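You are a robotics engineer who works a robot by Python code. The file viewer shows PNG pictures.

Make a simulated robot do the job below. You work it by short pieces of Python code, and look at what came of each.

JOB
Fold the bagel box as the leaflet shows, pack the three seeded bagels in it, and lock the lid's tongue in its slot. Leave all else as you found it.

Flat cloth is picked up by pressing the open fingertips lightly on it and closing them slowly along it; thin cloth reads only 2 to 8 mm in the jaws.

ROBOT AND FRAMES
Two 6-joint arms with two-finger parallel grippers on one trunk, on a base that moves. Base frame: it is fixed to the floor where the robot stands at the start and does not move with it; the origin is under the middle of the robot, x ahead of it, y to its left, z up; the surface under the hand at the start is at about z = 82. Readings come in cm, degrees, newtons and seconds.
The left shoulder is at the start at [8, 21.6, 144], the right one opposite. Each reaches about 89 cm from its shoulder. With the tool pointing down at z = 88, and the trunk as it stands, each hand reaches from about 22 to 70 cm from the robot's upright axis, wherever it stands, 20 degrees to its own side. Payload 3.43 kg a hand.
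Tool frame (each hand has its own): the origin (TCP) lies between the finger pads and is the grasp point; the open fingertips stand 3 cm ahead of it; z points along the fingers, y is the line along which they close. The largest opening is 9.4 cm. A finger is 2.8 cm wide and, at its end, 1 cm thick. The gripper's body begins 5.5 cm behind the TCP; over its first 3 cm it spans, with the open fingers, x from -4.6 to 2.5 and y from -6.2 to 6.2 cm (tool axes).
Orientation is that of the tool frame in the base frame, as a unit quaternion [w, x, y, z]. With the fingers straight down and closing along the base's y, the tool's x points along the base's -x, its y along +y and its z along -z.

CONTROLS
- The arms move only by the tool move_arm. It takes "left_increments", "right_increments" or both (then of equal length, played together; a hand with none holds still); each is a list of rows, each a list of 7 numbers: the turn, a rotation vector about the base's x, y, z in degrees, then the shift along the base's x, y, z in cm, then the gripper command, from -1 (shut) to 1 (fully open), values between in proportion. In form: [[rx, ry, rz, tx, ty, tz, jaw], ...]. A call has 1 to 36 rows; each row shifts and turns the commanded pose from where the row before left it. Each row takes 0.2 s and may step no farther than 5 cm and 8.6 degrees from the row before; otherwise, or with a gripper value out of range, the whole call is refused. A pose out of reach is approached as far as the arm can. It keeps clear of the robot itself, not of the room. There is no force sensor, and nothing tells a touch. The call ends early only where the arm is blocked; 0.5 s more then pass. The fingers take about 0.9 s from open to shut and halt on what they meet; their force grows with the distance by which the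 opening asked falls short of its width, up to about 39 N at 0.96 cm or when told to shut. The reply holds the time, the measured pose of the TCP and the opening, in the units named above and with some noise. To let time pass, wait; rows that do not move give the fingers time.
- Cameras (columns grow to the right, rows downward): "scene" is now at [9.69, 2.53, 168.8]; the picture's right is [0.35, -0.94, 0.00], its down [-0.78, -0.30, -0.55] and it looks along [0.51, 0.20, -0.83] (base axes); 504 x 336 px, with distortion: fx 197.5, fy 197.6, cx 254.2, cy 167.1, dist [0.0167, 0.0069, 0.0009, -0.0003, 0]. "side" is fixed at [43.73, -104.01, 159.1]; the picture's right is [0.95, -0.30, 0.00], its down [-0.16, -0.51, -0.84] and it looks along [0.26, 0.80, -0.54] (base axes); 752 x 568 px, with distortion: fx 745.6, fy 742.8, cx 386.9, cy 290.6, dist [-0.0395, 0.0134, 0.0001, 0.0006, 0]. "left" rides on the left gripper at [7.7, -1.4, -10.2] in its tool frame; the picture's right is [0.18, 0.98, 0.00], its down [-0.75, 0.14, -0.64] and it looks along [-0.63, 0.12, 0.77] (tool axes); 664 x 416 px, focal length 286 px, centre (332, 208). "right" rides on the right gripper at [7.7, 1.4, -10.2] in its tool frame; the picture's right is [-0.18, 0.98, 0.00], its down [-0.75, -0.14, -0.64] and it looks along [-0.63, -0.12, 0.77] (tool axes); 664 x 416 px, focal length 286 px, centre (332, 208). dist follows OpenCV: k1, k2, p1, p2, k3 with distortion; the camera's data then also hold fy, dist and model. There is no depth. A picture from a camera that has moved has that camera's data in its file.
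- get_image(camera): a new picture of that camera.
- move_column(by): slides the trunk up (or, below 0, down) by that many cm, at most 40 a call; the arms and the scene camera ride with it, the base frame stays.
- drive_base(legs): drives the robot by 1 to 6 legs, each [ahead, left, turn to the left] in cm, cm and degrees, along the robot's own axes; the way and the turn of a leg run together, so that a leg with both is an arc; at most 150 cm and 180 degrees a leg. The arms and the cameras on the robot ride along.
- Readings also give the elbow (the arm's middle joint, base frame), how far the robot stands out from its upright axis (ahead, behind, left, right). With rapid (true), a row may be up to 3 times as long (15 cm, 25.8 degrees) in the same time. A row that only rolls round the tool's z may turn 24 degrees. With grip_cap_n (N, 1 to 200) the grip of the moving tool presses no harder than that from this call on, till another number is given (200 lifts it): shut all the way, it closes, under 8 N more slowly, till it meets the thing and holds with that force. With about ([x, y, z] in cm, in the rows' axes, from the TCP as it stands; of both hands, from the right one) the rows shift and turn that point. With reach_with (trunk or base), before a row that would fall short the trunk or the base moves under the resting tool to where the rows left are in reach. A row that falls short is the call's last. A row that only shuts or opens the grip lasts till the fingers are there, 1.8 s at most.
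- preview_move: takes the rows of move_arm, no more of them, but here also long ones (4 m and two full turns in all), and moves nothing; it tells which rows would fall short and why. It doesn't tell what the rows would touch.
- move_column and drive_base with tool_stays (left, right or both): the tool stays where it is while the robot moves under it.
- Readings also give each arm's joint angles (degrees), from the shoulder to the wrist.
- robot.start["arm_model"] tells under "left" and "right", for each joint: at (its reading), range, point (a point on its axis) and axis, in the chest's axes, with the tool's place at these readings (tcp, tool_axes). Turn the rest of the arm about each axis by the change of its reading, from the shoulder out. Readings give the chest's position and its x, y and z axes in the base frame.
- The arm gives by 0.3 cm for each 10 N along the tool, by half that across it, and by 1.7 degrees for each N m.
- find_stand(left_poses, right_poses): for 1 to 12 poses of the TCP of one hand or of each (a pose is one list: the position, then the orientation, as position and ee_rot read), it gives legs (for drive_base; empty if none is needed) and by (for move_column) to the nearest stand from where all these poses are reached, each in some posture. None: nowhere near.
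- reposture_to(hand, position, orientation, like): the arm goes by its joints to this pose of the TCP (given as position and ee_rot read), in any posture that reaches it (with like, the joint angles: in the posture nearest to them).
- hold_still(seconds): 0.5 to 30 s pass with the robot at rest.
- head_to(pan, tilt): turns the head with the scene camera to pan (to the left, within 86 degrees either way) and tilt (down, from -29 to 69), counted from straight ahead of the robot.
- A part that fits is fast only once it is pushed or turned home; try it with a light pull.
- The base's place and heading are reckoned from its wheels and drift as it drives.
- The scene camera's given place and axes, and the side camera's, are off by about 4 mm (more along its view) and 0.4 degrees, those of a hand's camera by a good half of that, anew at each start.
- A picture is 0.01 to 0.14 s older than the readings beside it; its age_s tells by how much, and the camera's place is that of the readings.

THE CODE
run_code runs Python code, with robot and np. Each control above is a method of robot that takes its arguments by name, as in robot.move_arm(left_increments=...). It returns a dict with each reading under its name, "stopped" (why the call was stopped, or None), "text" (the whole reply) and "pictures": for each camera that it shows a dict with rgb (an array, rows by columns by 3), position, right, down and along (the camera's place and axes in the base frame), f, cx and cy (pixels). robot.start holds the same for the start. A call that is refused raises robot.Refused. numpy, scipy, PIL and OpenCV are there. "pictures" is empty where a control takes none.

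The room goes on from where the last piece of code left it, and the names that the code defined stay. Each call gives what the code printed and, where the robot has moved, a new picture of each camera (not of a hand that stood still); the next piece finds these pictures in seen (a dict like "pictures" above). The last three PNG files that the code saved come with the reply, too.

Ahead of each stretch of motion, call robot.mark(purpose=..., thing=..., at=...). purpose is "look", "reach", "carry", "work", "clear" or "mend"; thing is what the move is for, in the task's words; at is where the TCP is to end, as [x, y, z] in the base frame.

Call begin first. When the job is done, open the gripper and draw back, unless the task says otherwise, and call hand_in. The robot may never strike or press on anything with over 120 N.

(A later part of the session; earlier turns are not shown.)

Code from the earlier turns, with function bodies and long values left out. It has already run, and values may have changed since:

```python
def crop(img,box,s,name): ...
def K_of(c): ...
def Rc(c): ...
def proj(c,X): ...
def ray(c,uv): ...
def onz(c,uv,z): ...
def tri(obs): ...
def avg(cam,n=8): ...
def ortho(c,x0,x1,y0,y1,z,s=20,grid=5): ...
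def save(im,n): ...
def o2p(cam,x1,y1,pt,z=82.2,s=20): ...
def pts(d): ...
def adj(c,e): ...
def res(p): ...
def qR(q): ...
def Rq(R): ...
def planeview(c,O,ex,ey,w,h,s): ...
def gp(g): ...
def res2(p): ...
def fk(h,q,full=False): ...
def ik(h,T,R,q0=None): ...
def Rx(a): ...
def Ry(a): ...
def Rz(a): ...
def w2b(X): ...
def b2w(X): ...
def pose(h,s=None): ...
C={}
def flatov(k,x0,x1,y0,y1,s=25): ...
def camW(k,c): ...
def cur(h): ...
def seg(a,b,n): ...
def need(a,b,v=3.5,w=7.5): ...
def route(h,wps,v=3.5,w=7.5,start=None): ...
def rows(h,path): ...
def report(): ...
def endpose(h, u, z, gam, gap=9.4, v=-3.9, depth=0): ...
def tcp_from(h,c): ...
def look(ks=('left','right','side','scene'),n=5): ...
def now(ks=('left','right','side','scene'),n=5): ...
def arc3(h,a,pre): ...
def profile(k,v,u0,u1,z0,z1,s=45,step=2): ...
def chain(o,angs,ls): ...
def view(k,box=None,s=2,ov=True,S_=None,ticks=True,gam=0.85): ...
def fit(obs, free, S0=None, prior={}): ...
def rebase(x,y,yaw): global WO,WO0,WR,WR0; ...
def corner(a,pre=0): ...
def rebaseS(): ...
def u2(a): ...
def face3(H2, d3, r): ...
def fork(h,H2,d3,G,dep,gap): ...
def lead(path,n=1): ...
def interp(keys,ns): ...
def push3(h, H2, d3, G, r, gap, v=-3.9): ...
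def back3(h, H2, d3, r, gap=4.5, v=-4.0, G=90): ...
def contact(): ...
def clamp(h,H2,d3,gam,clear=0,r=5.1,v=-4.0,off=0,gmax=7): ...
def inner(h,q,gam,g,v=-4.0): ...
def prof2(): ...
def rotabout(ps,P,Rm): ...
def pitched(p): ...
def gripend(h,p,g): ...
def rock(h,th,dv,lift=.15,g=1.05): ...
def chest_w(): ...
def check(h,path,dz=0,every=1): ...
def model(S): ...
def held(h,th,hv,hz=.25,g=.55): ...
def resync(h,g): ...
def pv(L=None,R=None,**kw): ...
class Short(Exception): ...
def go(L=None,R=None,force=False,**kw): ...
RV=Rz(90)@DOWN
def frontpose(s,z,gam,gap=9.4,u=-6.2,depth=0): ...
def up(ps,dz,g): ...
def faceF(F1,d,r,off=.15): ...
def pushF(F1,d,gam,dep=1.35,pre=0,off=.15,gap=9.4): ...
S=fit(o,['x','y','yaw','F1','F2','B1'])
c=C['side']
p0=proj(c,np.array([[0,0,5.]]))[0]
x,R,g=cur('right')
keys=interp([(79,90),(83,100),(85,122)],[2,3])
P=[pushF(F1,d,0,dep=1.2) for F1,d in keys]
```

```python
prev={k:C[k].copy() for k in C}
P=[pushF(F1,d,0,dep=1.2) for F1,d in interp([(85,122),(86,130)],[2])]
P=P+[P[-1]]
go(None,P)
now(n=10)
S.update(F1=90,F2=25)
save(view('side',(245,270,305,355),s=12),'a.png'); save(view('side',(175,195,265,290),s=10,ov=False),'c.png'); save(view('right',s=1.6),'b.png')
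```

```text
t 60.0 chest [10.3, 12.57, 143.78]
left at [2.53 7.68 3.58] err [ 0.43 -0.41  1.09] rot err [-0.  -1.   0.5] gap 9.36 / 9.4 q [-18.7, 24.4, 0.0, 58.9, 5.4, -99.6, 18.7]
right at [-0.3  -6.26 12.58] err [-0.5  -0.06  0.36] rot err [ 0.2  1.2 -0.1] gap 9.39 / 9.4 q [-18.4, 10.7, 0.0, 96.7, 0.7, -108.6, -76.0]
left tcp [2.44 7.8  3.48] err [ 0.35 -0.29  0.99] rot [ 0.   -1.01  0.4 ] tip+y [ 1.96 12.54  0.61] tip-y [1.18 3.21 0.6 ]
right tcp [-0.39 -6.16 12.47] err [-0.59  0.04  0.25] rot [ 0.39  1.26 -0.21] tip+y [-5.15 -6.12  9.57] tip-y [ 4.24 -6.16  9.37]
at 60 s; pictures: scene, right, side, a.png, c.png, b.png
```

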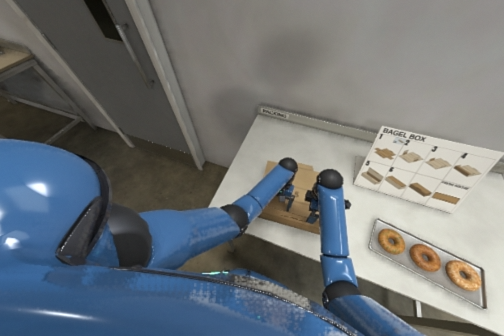

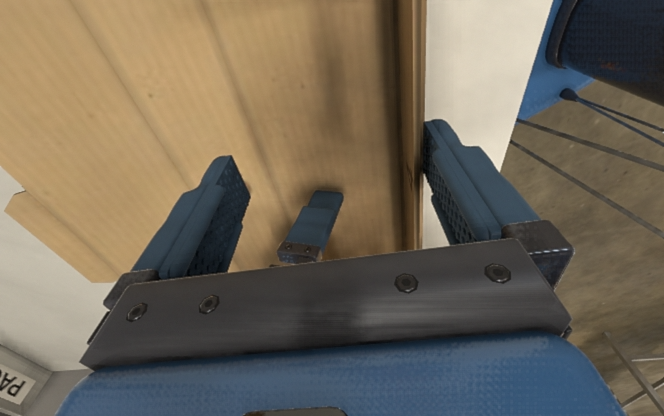

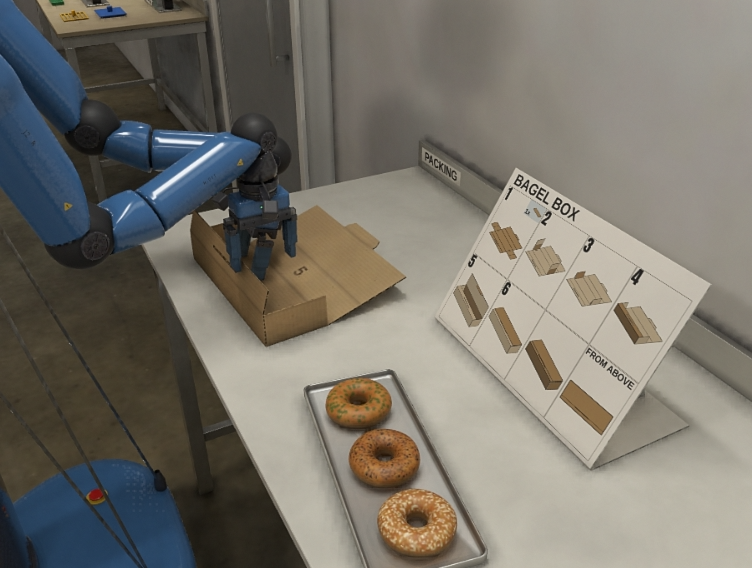

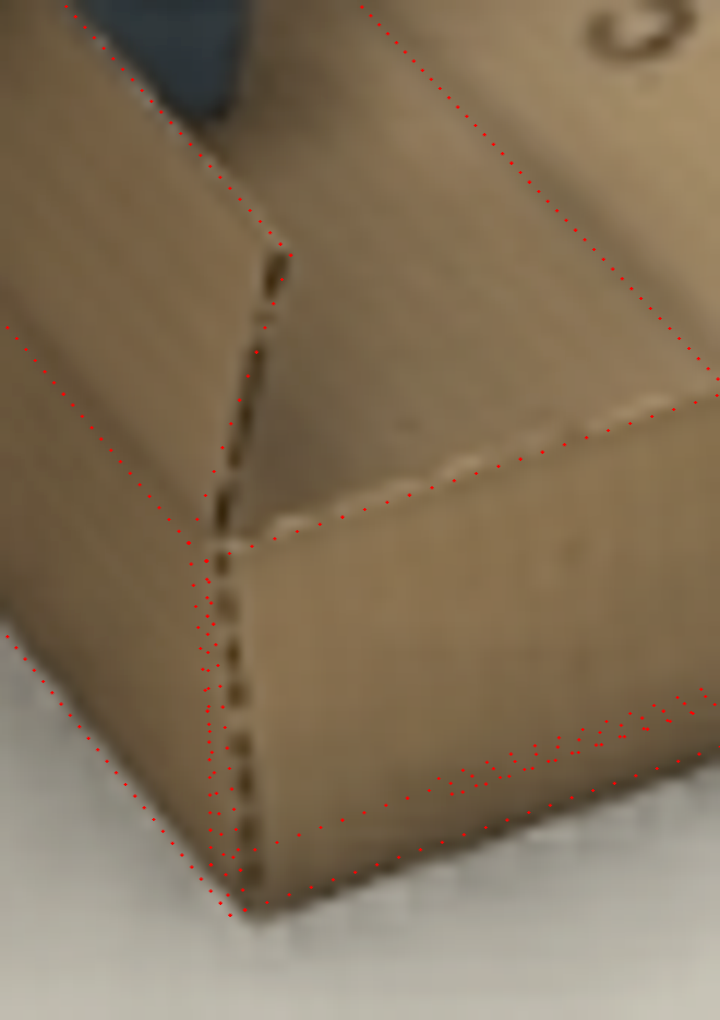

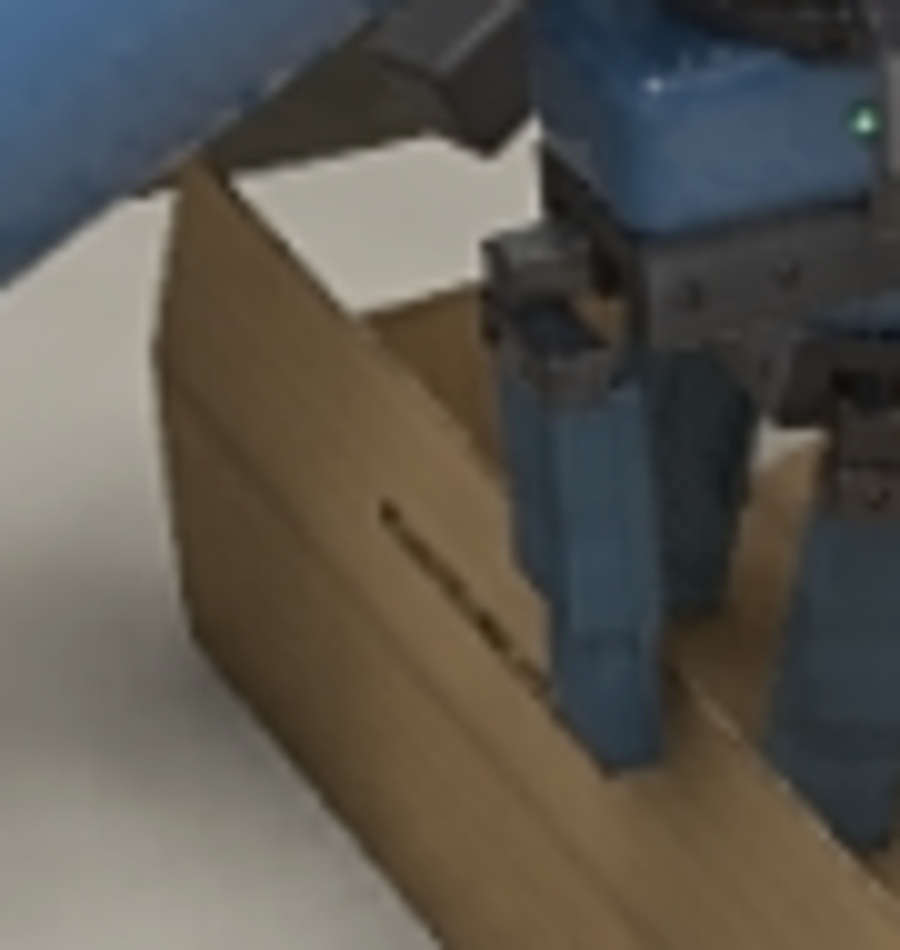

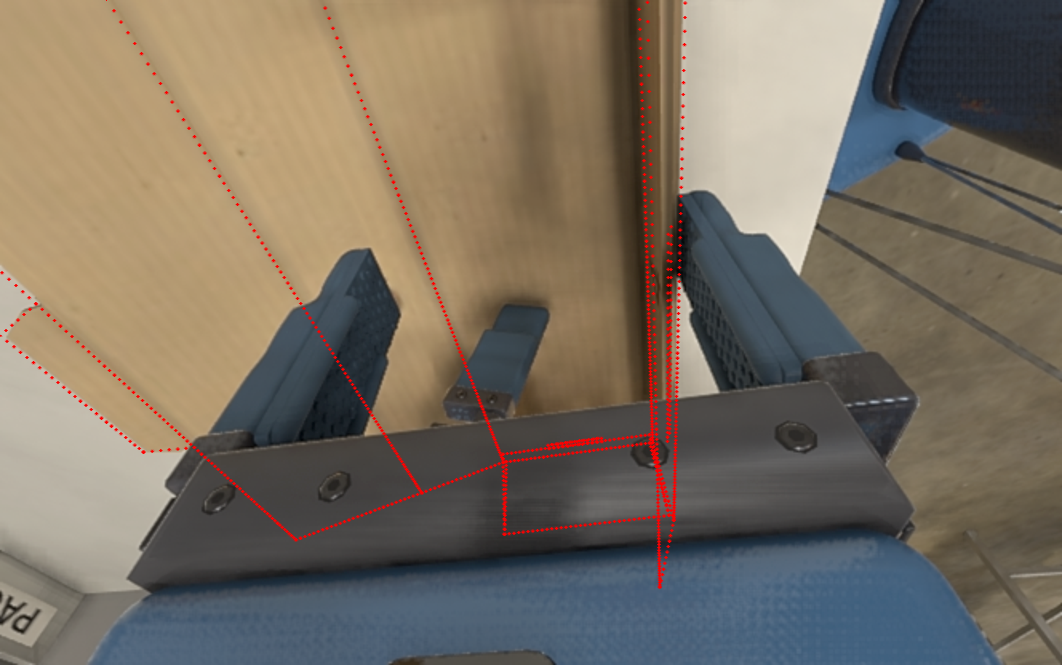

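```python
P=[pushF(F1,d,0,dep=1.25) for F1,d in interp([(86,130),(87,156)],[4])]
for q in P: print(np.round(q[0]+q[1]@[0,4.7,3],2))
robot.mark(purpose='work',thing='ledge of the bagel box',at=list(w2b(P[-1][0])))
go(None,P)
now(n=8)
S.update(F1=90,F2=50)
save(view('side',(245,270,305,355),s=12),'a.png'); save(view('side',(175,195,265,290),s=10,ov=False),'c.png'); save(view('right',s=1.6),'b.png')
```

```text
[-4.22 -6.2   8.94]
[-3.94 -6.2   8.67]
[-3.69 -6.2   8.37]
[-3.47 -6.2   8.05]
t 61.0 chest [10.35, 12.56, 143.78]
left at [2.53 7.68 3.58] err [ 0.44 -0.41  1.09] rot err [ 0.  -0.8  0.5] gap 9.36 / 9.4 q [-18.7, 24.3, 0.0, 59.0, 5.4, -99.7, 18.7]
right at [ 1.   -6.08 11.72] err [-0.23  0.12  0.67] rot err [0.2 1.3 0. ] gap 9.39 / 9.4 q [-18.1, 12.2, 0.0, 92.9, 0.6, -106.4, -76.4]
left tcp [2.44 7.79 3.48] err [ 0.35 -0.29  0.99] rot [ 0.01 -0.93  0.4 ] tip+y [ 1.96 12.54  0.62] tip-y [1.17 3.21 0.61]
right tcp [ 0.88 -6.16 11.39] err [-0.34  0.04  0.34] rot [ 0.37  1.18 -0.08] tip+y [-3.87 -6.14  8.49] tip-y [ 5.52 -6.15  8.29]
at 61 s; pictures: scene, right, side, a.png, c.png, b.png
```

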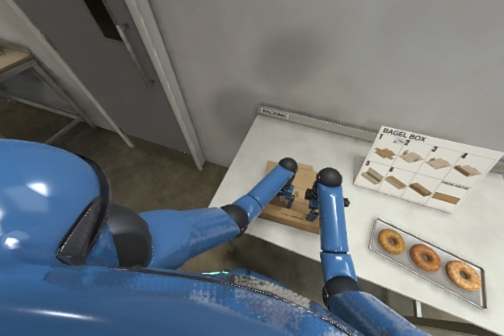

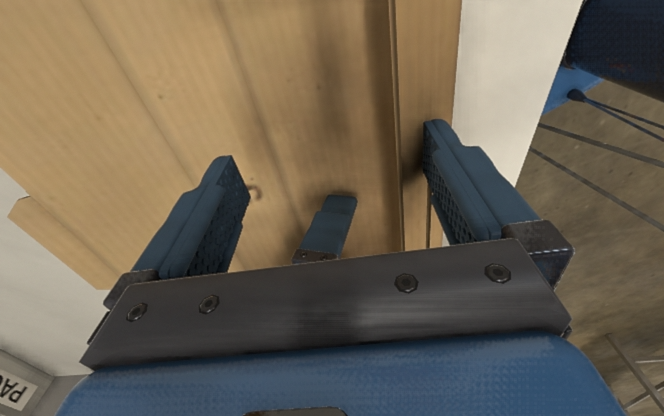

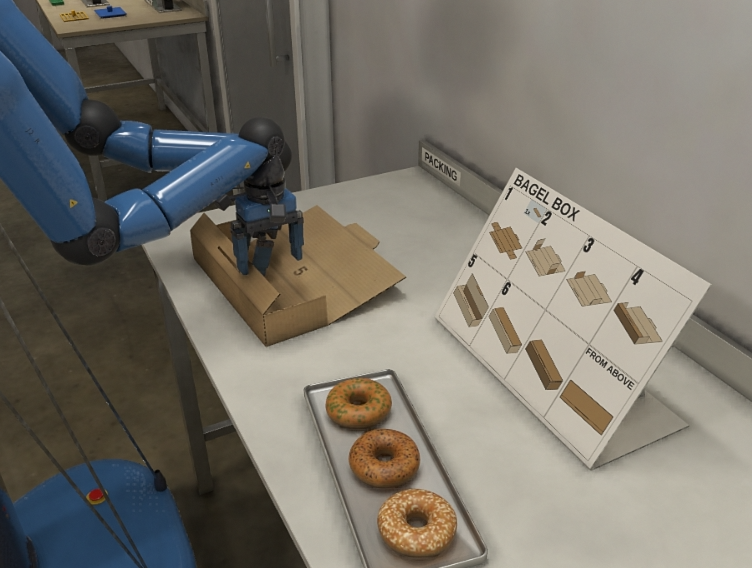

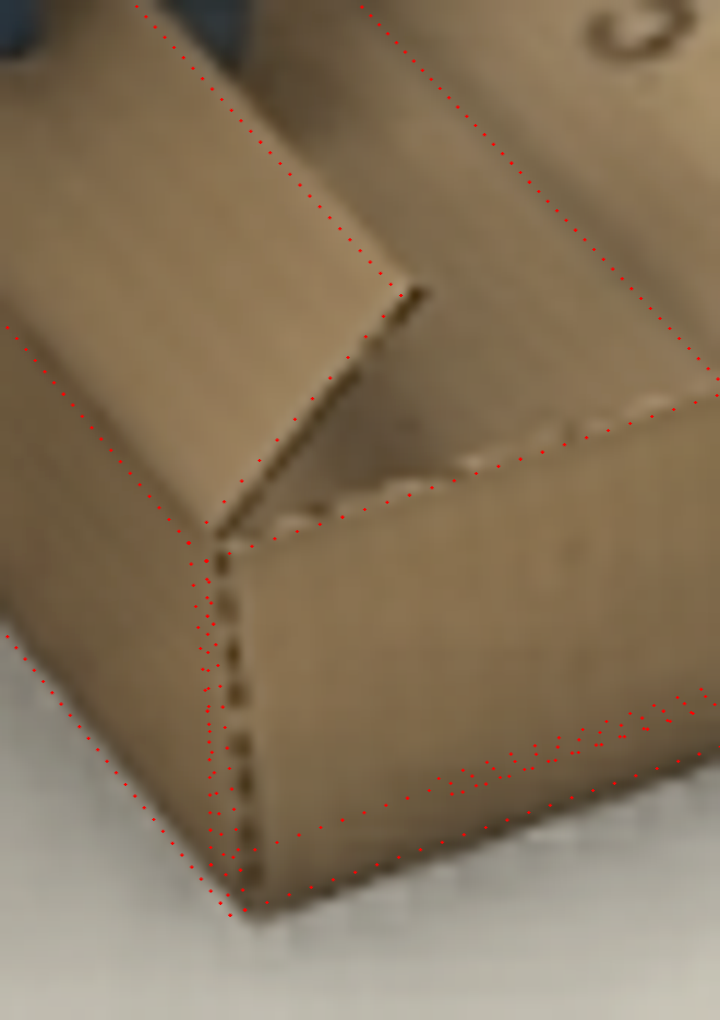

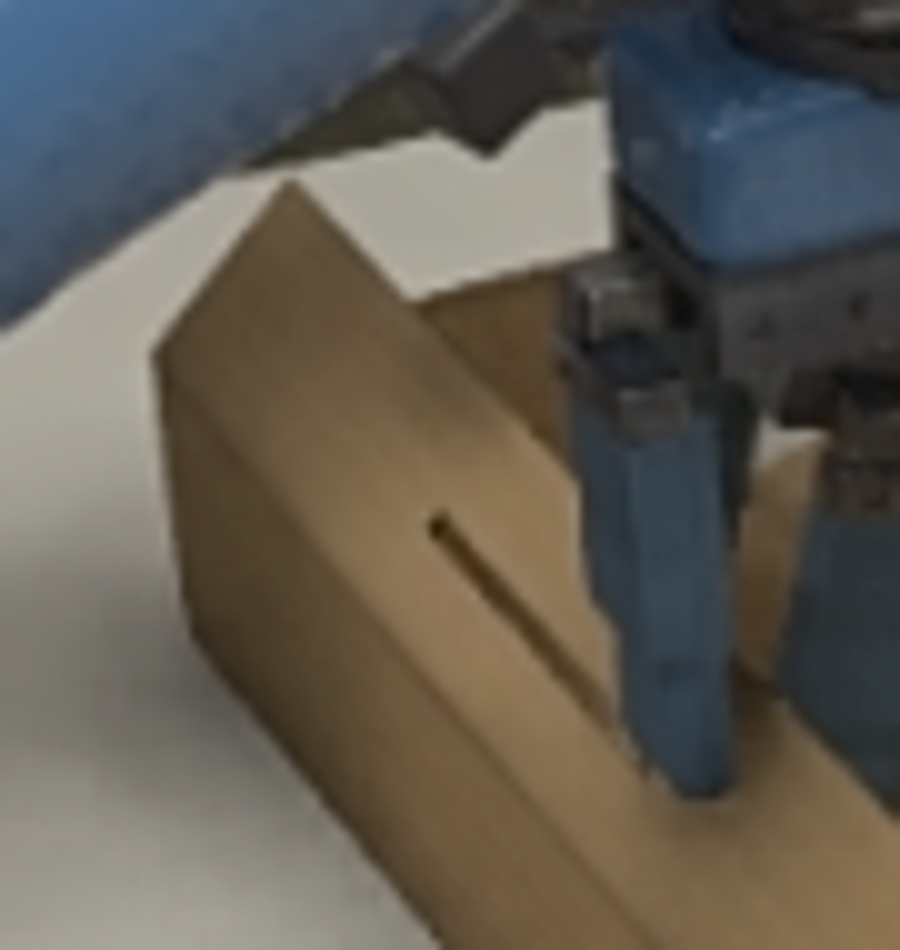

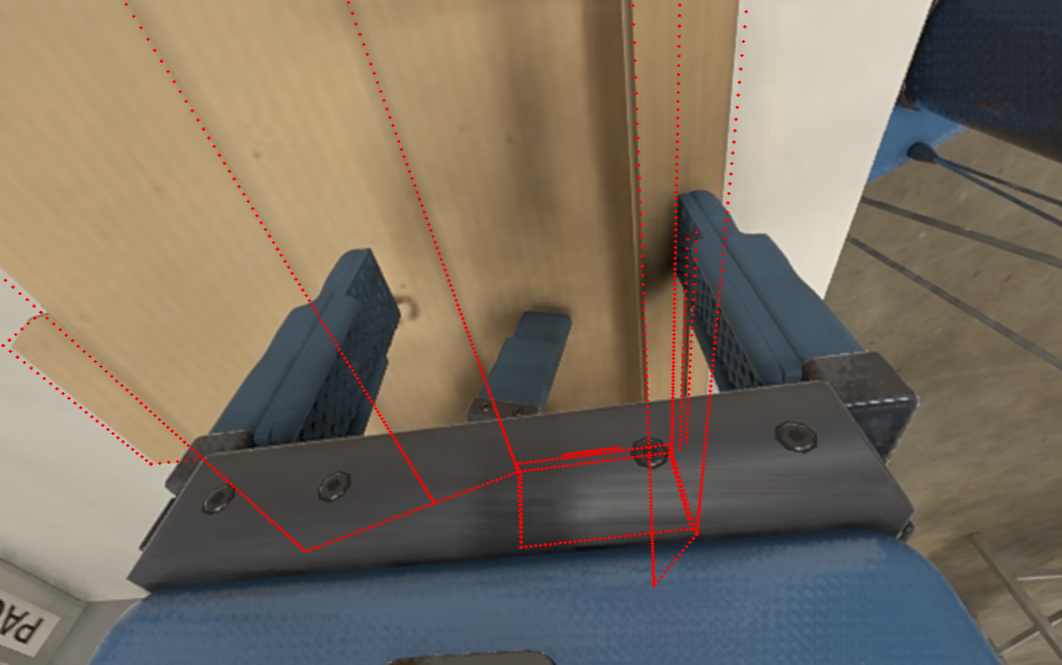

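```python
def pf(F1,d,dv,dz,dep=1.55):
    q=pushF(F1,d,0,dep=dep); return (q[0]+[dv,0,-dz],q[1],q[2])
keys=interp([(91,138,.3,.5),(80,150,.15,.55),(65,155,.2,.65),(48,158,.3,.75)],[2,2,2])
P=[pf(*k) for k in keys]
for k,q in zip(keys,P): print(np.round(k,1),np.round(q[0]+q[1]@[0,4.7,3],2))
check('right',P,every=2)
robot.mark(purpose='work',thing='ledge of the bagel box',at=list(w2b(P[-1][0])))
go(None,P)
now(n=8)
S.update(F1=48,F2=110)
save(view('side',(225,270,305,355),s=11),'a.png'); save(view('side',(165,195,265,290),s=10),'c.png'); save(view('right',s=1.6),'b.png')
```

```text
[ 85.5 144.    0.2   0.5] [-4.03 -6.2   7.91]
[ 80.  150.    0.2   0.6] [-4.54 -6.2   7.56]
[ 72.5 152.5   0.2   0.6] [-5.27 -6.2   7.19]
[ 65.  155.    0.2   0.6] [-5.97 -6.2   6.72]
[ 56.5 156.5   0.2   0.7] [-6.72 -6.2   6.13]
[ 48.  158.    0.3   0.8] [-7.4  -6.2   5.42]
0 [ 0.7 -6.2 10.9] [ -18.   11.   93.    0. -104.  -76.] 0.0 cam z 21.2
2 [-0.6 -6.2 10.2] [ -19.    9.   95.    0. -104.  -76.] 0.0 cam z 20.5
4 [-2.  -6.2  9.1] [ -19.    7.   96.    0. -103.  -75.] 0.0 cam z 19.4
5 [-2.7 -6.2  8.4] [ -20.    5.   96.    0. -102.  -75.] 0.0 cam z 18.7
t 62.7 chest [10.28, 12.54, 143.8]
left at [2.53 7.68 3.58] err [ 0.43 -0.41  1.09] rot err [-0.  -0.9  0.4] gap 9.36 / 9.4 q [-18.7, 24.4, 0.0, 58.8, 5.4, -99.5, 18.7]
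right at [-2.94 -6.27  9.32] err [-0.24 -0.07  0.9 ] rot err [0.2 1.4 0.2] gap 9.39 / 9.4 q [-19.3, 5.9, 0.0, 96.9, 0.5, -104.2, -75.2]
left tcp [2.43 7.79 3.48] err [ 0.34 -0.29  0.99] rot [ 0.01 -1.04  0.4 ] tip+y [ 1.96 12.53  0.62] tip-y [1.17 3.21 0.6 ]
right tcp [-3.12 -6.32  9.21] err [-0.42 -0.12  0.79] rot [ 0.19  1.35 -0.03] tip+y [-7.89 -6.31  6.32] tip-y [ 1.5  -6.31  6.1 ]
at 63 s; pictures: scene, right, side, a.png, c.png, b.png
```

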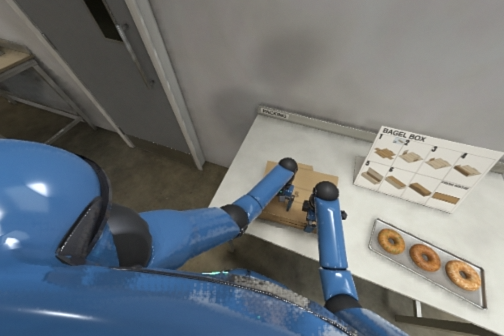

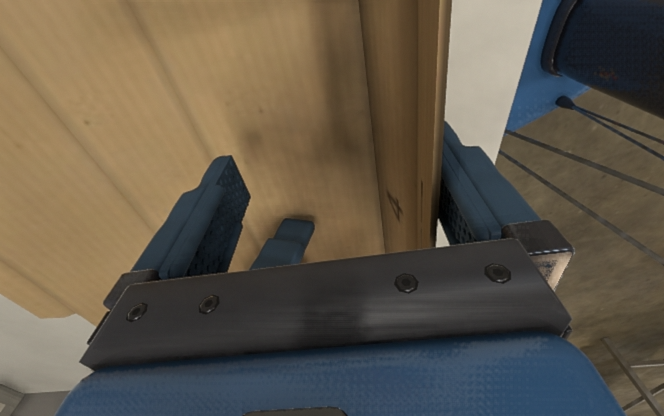

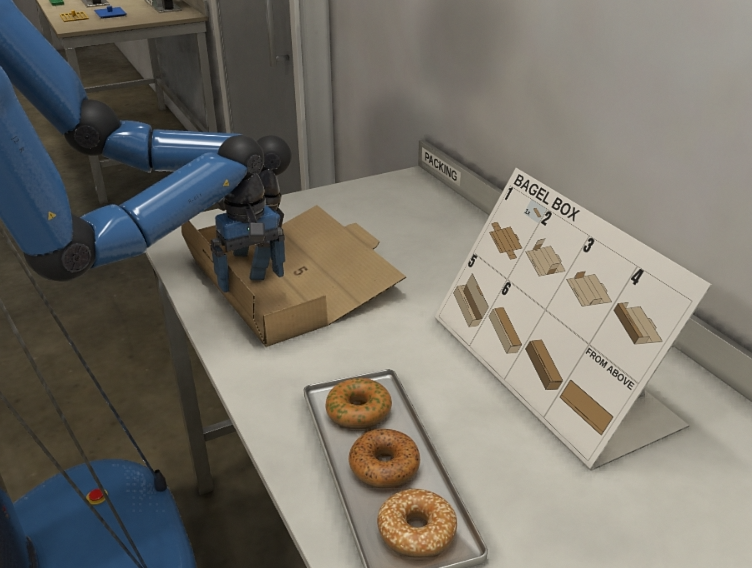

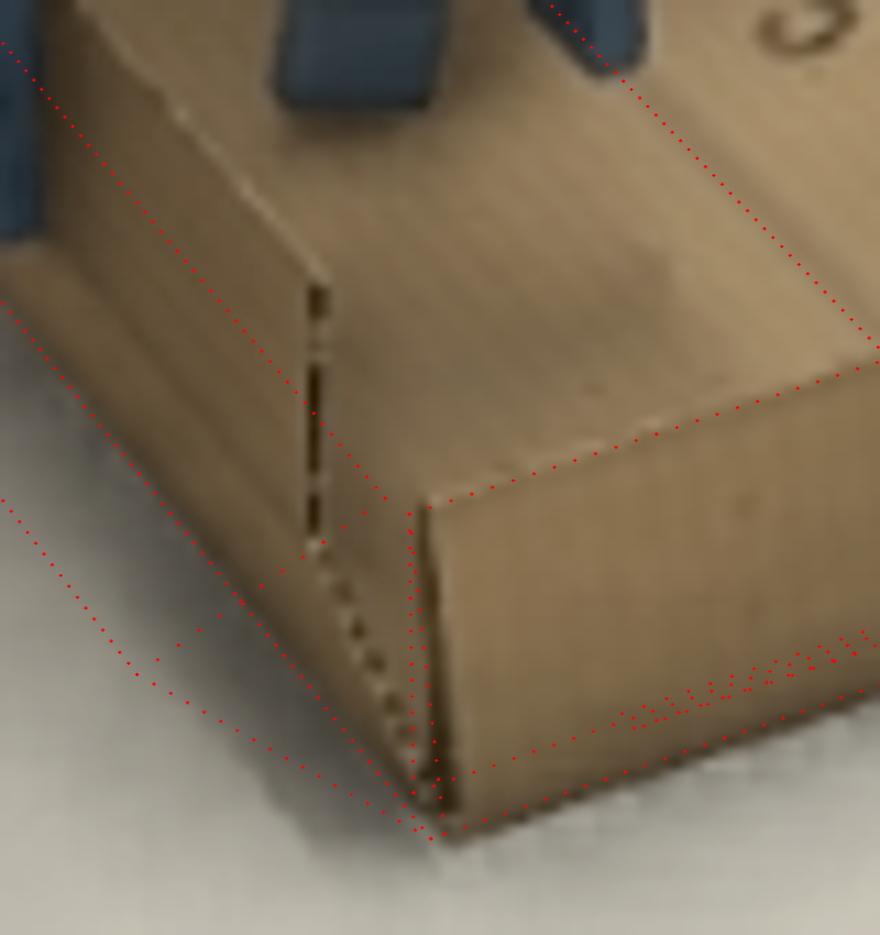

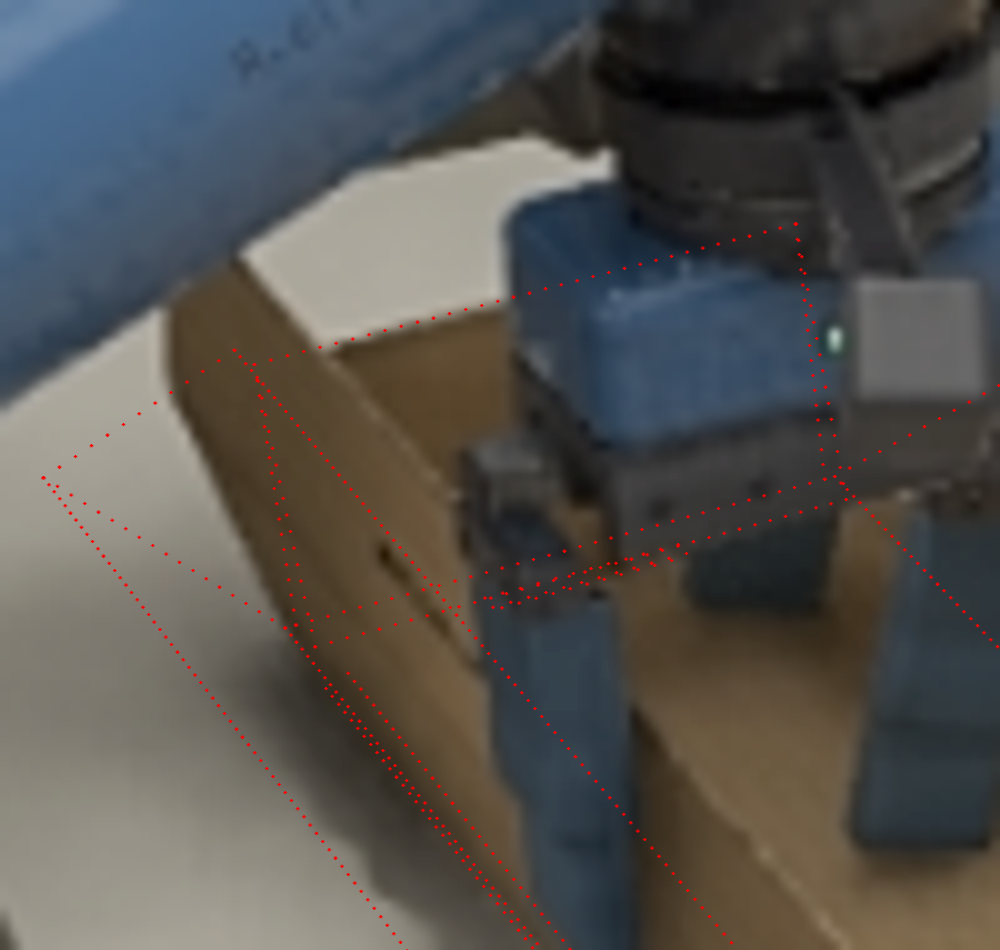

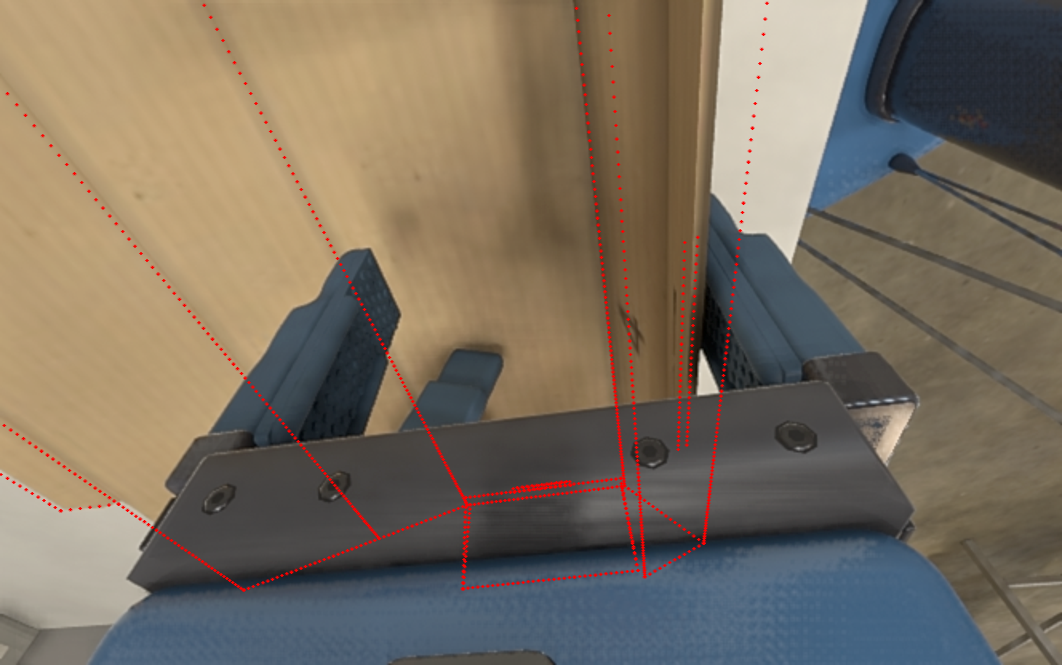

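```python
def tipR(v,z): return frontpose(-v,z,0)
P0=[tipR(-7.75,7.0),tipR(-7.0,8.6),tipR(-6.1,9.8),tipR(-5.3,10.1)]
keys=[(91,118,.25,.1),(91,131,.35,.3),(91,144,.3,.45),(91,156,.25,.58),(91,167,.2,.66),(91,176,.15,.72)]
P=[pf(*k,dep=.9) for k in keys]
for q in P0+P: print(np.round(q[0]+q[1]@[0,4.7,3],2))
robot.mark(purpose='mend',thing='ledge of the bagel box',at=list(w2b(P0[-1][0])))
go(None,P0)
now(n=6)
S.update(F1=88,F2=22)
save(view('side',(225,270,305,355),s=11),'a.png'); save(view('side',(165,195,265,290),s=10),'c.png'); save(view('right',s=1.6),'b.png')
```

```text
[-7.75 -6.2   7.  ]
[-7.  -6.2  8.6]
[-6.1 -6.2  9.8]
[-5.3 -6.2 10.1]
[-4.14 -6.2   9.76]
[-3.34 -6.2   9.12]
[-2.81 -6.2   8.39]
[-2.45 -6.2   7.62]
[-2.25 -6.2   6.88]
[-2.2  -6.2   6.26]
t 64.0 chest [10.29, 12.59, 144.02]
left at [2.54 7.68 3.58] err [ 0.45 -0.41  1.09] rot err [ 0.  -0.7  0.5] gap 9.36 / 9.4 q [-18.7, 24.3, 0.0, 59.0, 5.5, -99.9, 18.7]
right at [-0.74 -6.19 13.26] err [-0.14  0.01  0.16] rot err [ 0.2  0.1 -0.1] gap 9.38 / 9.4 q [-18.7, 9.4, 0.0, 99.7, 0.2, -109.3, -75.8]
left tcp [2.59 7.76 3.46] err [ 0.49 -0.33  0.97] rot [ 0.1  -0.74  0.39] tip+y [ 2.09 12.5   0.61] tip-y [1.31 3.18 0.58]
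right tcp [-0.89 -6.37 13.13] err [-0.29 -0.17  0.03] rot [ 0.28  0.16 -0.22] tip+y [-5.59 -6.34 10.14] tip-y [ 3.79 -6.37 10.12]
at 64 s; pictures: scene, right, side, a.png, c.png, b.png
```

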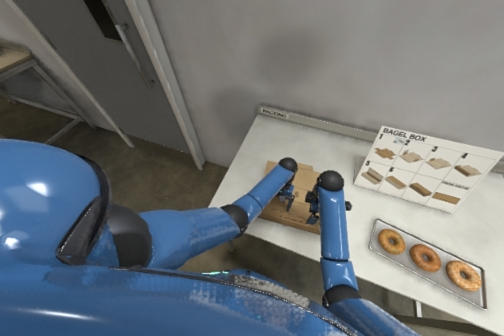

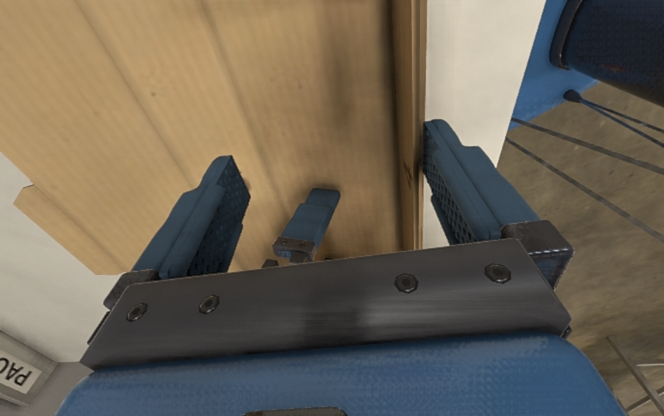

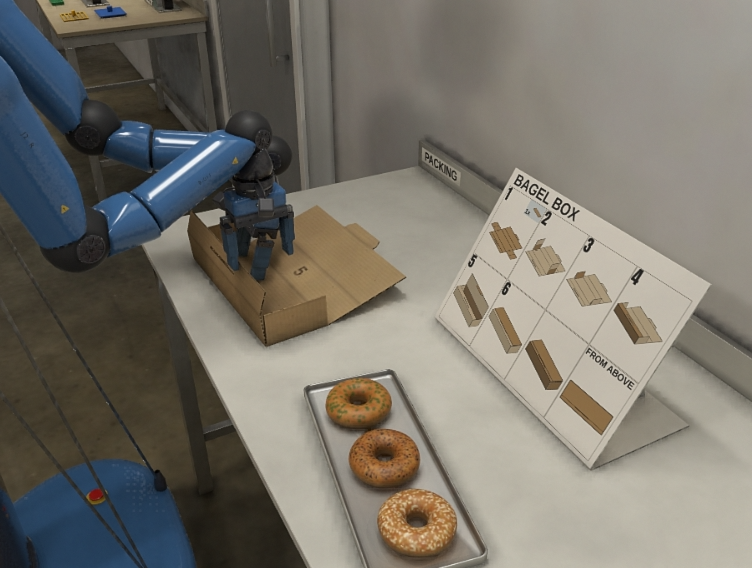

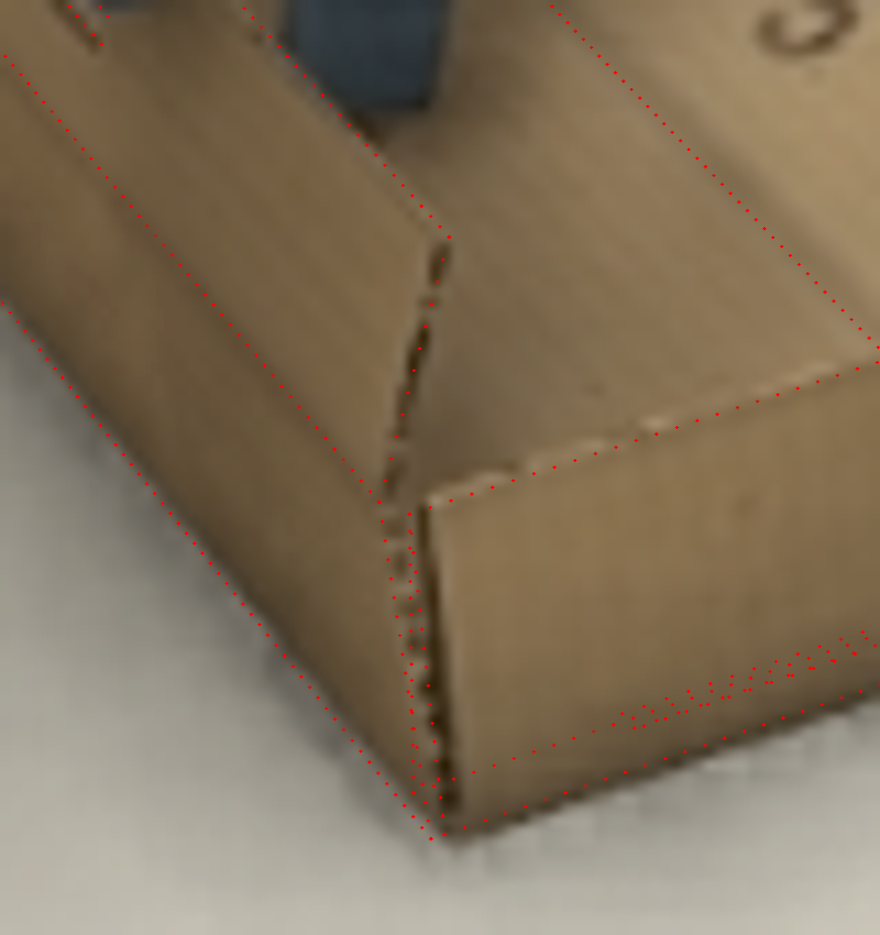

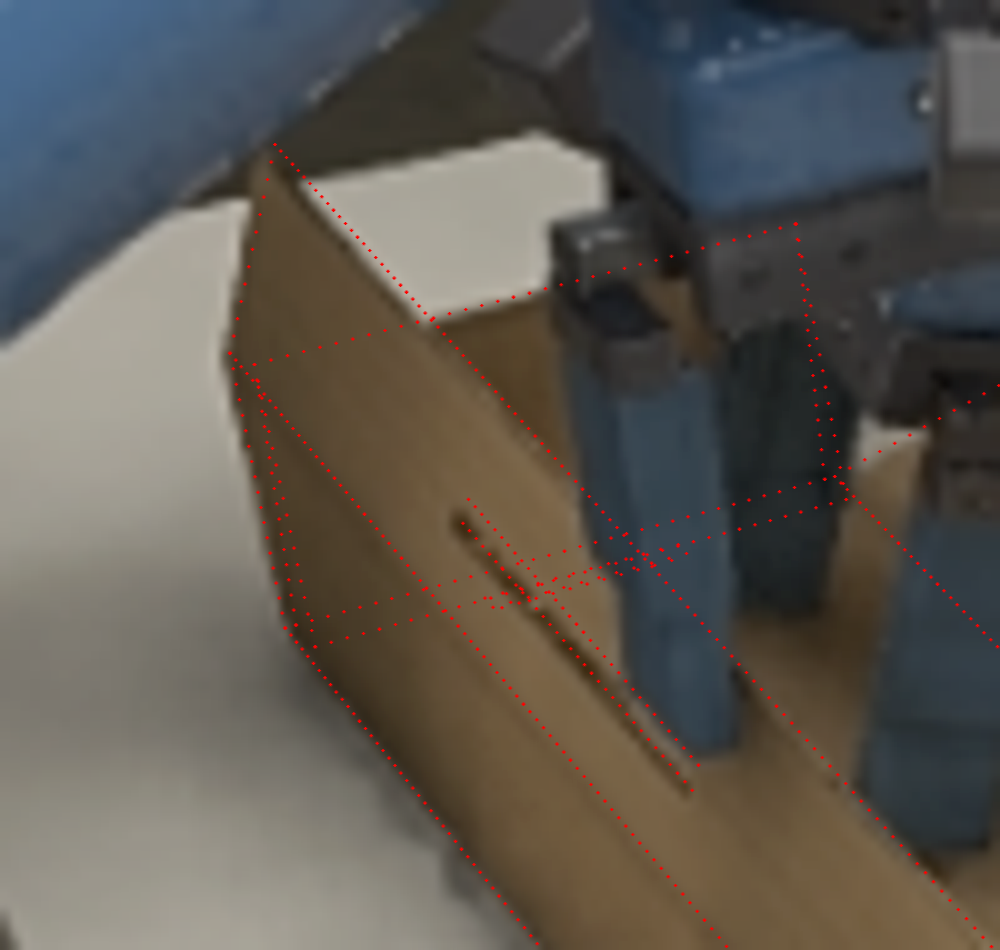

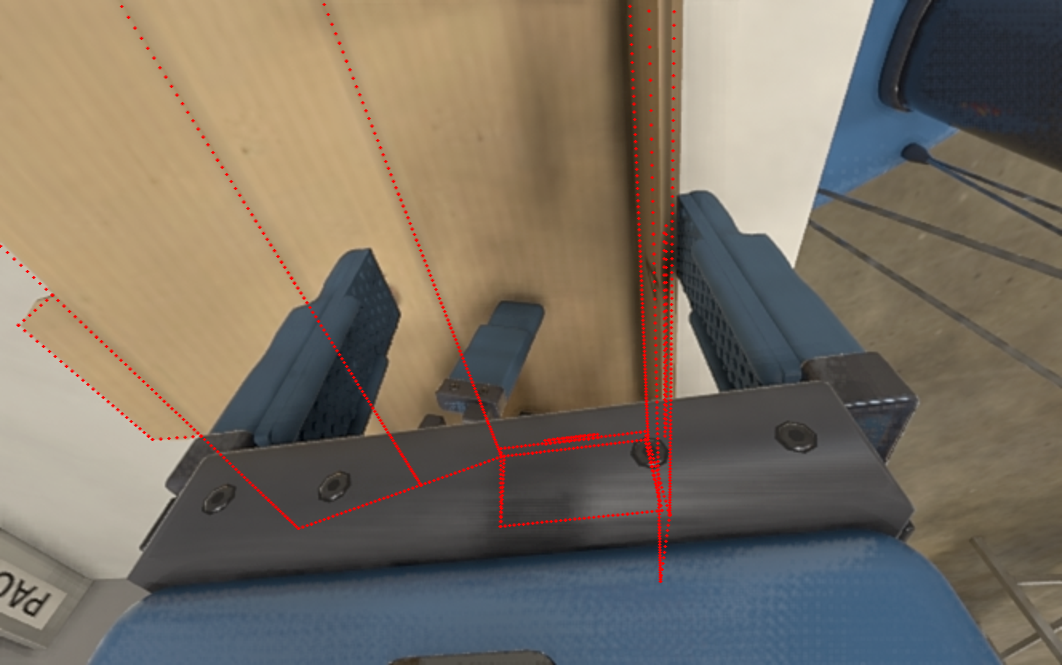

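```python
robot.mark(purpose='work',thing='ledge of the bagel box',at=list(w2b(P[-1][0])))
go(None,P)
now(n=6)
S.update(F1=91,F2=85)
save(view('side',(225,270,305,355),s=11),'a.png'); save(view('side',(165,195,265,290),s=10),'c.png'); save(view('right',s=1.6),'b.png')
```

```text
t 65.4 chest [10.35, 12.49, 143.89]
left at [2.53 7.68 3.58] err [ 0.44 -0.41  1.09] rot err [ 0.1 -1.   0.5] gap 9.36 / 9.4 q [-18.7, 24.3, 0.0, 59.0, 5.4, -99.7, 18.7]
right at [ 2.4  -6.32  9.75] err [-0.1  -0.12  0.49] rot err [ 0.2  0.7 -0.1] gap 9.39 / 9.4 q [-17.7, 13.8, 0.0, 87.4, 0.4, -102.0, -76.8]
left tcp [2.48 7.72 3.55] err [ 0.38 -0.36  1.06] rot [ 0.01 -0.87  0.29] tip+y [ 2.   12.47  0.69] tip-y [1.2  3.14 0.67]
right tcp [ 2.25 -6.44  9.52] err [-0.25 -0.24  0.25] rot [ 0.22  0.81 -0.25] tip+y [-2.48 -6.41  6.58] tip-y [ 6.9  -6.45  6.45]
at 65 s; pictures: scene, right, side, a.png, c.png, b.png
```

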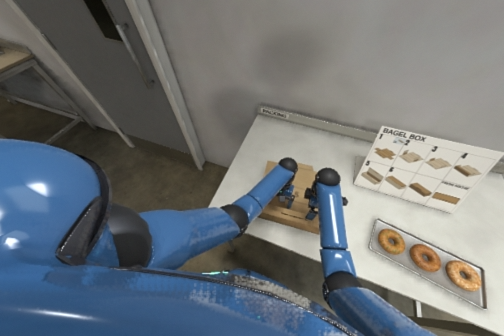

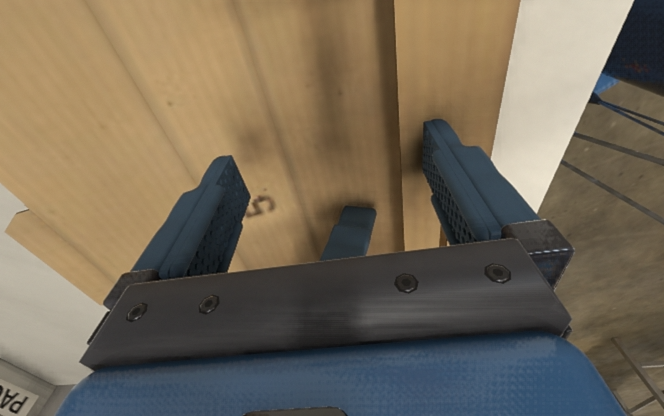

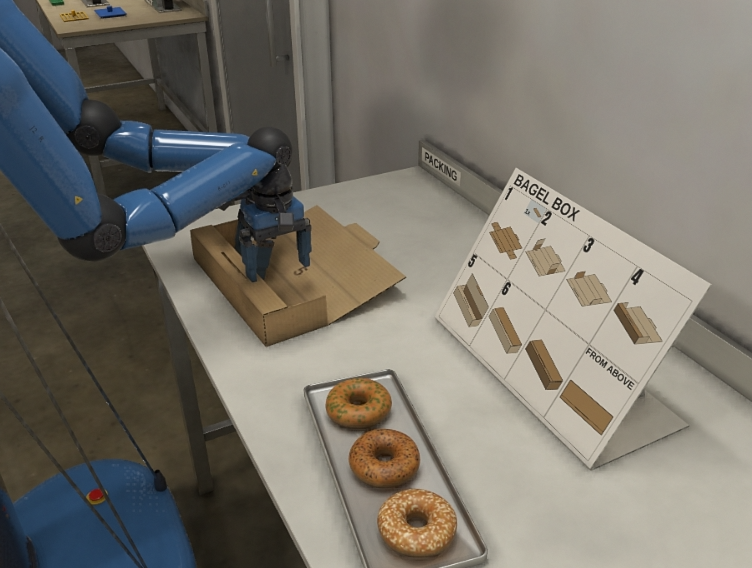

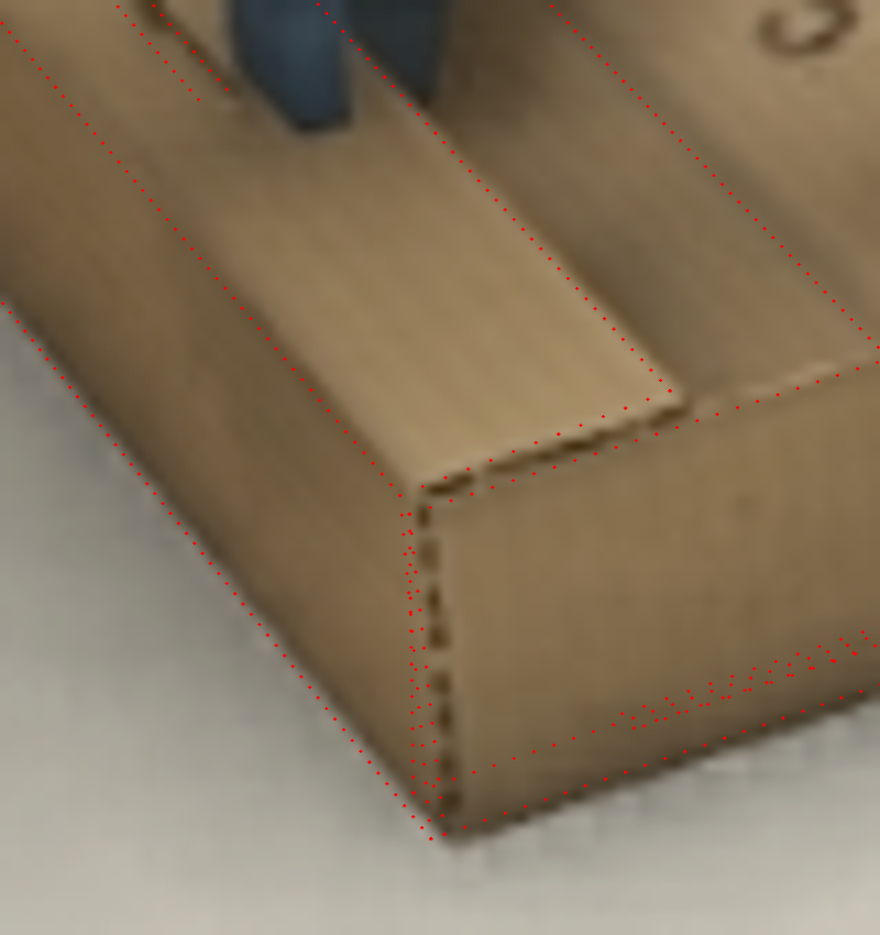

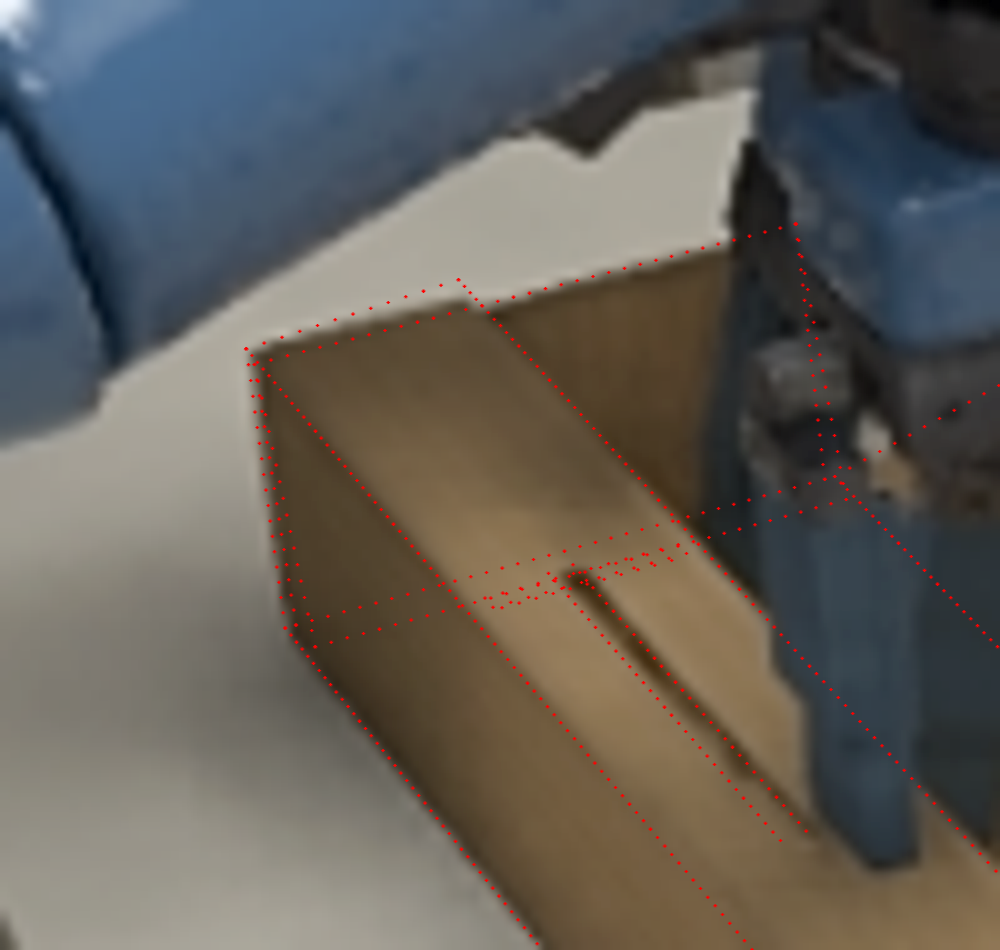

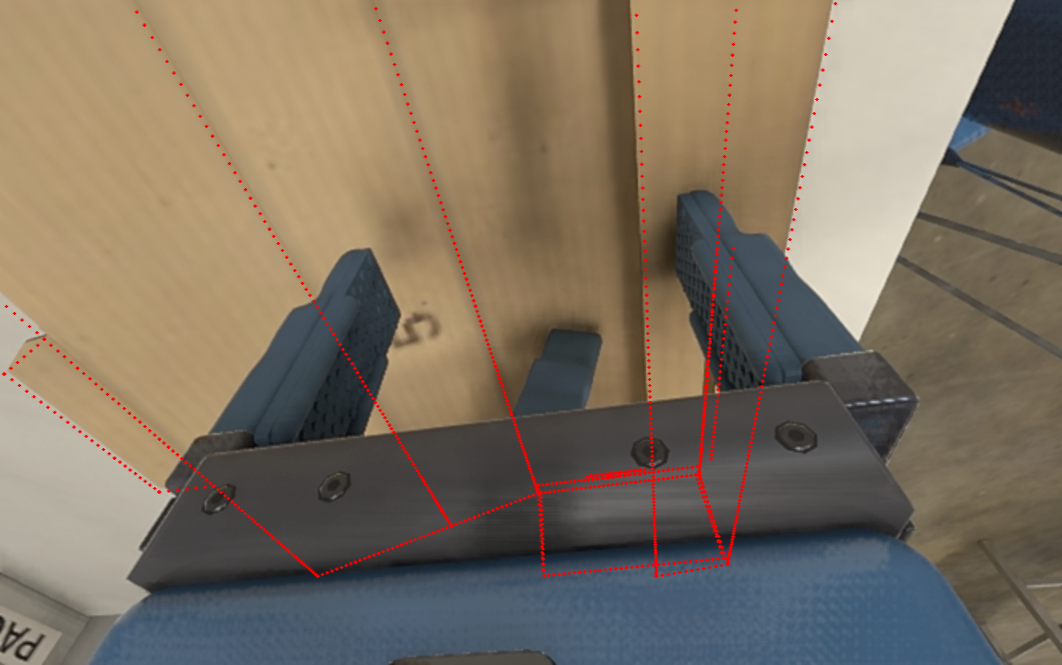

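```python
keys=[(85,175,.15,.4),(78,170,.12,.4),(70,165,.12,.4),(60,160,.15,.42),(50,160,.2,.46),(42,166,.22,.52),(34,172,.26,.58),(26,178,.3,.64)]
P=[pf(*k,dep=1.0) for k in keys]
print(np.round(cur('right')[0]+RV@[0,4.7,3],2))
for k,q in zip(keys,P): print(k,np.round(q[0]+q[1]@[0,4.7,3],2))
robot.mark(purpose='work',thing='ledge of the bagel box',at=list(w2b(P[-1][0])))
go(None,P)
now(n=6)
S.update(F1=26,F2=152)
save(view('side',(205,270,305,365),s=9),'a.png'); save(view('side',(155,195,265,300),s=9),'c.png'); save(view('right',s=1.6),'b.png')
```

```text
[-2.2  -6.2   6.26]
(85, 175, 0.15, 0.4) [-2.98 -6.2   6.61]
(78, 170, 0.12, 0.4) [-3.85 -6.2   6.8 ]
(70, 165, 0.12, 0.4) [-4.8  -6.2   6.85]
(60, 160, 0.15, 0.42) [-5.89 -6.2   6.64]
(50, 160, 0.2, 0.46) [-6.77 -6.2   5.96]
(42, 166, 0.22, 0.52) [-7.28 -6.2   4.92]
(34, 172, 0.26, 0.58) [-7.71 -6.2   3.78]
(26, 178, 0.3, 0.64) [-8.07 -6.2   2.57]
t 67.4 chest [10.32, 12.5, 143.89]
left at [2.53 7.68 3.58] err [ 0.44 -0.41  1.09] rot err [ 0.1 -1.   0.5] gap 9.36 / 9.4 q [-18.7, 24.4, 0.0, 58.9, 5.4, -99.7, 18.7]
right at [-3.75 -6.24  6.01] err [-0.38 -0.04  0.44] rot err [ 0.1  0.8 -0.1] gap 9.39 / 9.4 q [-19.6, 4.3, 0.0, 92.9, 0.5, -98.2, -74.8]
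left tcp [2.48 7.73 3.55] err [ 0.38 -0.36  1.06] rot [ 0.02 -0.9   0.29] tip+y [ 2.   12.47  0.69] tip-y [1.2  3.14 0.67]
right tcp [-3.71 -6.4   5.83] err [-0.34 -0.2   0.25] rot [ 0.33  0.93 -0.25] tip+y [-8.45 -6.36  2.9 ] tip-y [ 0.93 -6.4   2.75]
at 67 s; pictures: scene, right, side, a.png, c.png, b.png
```

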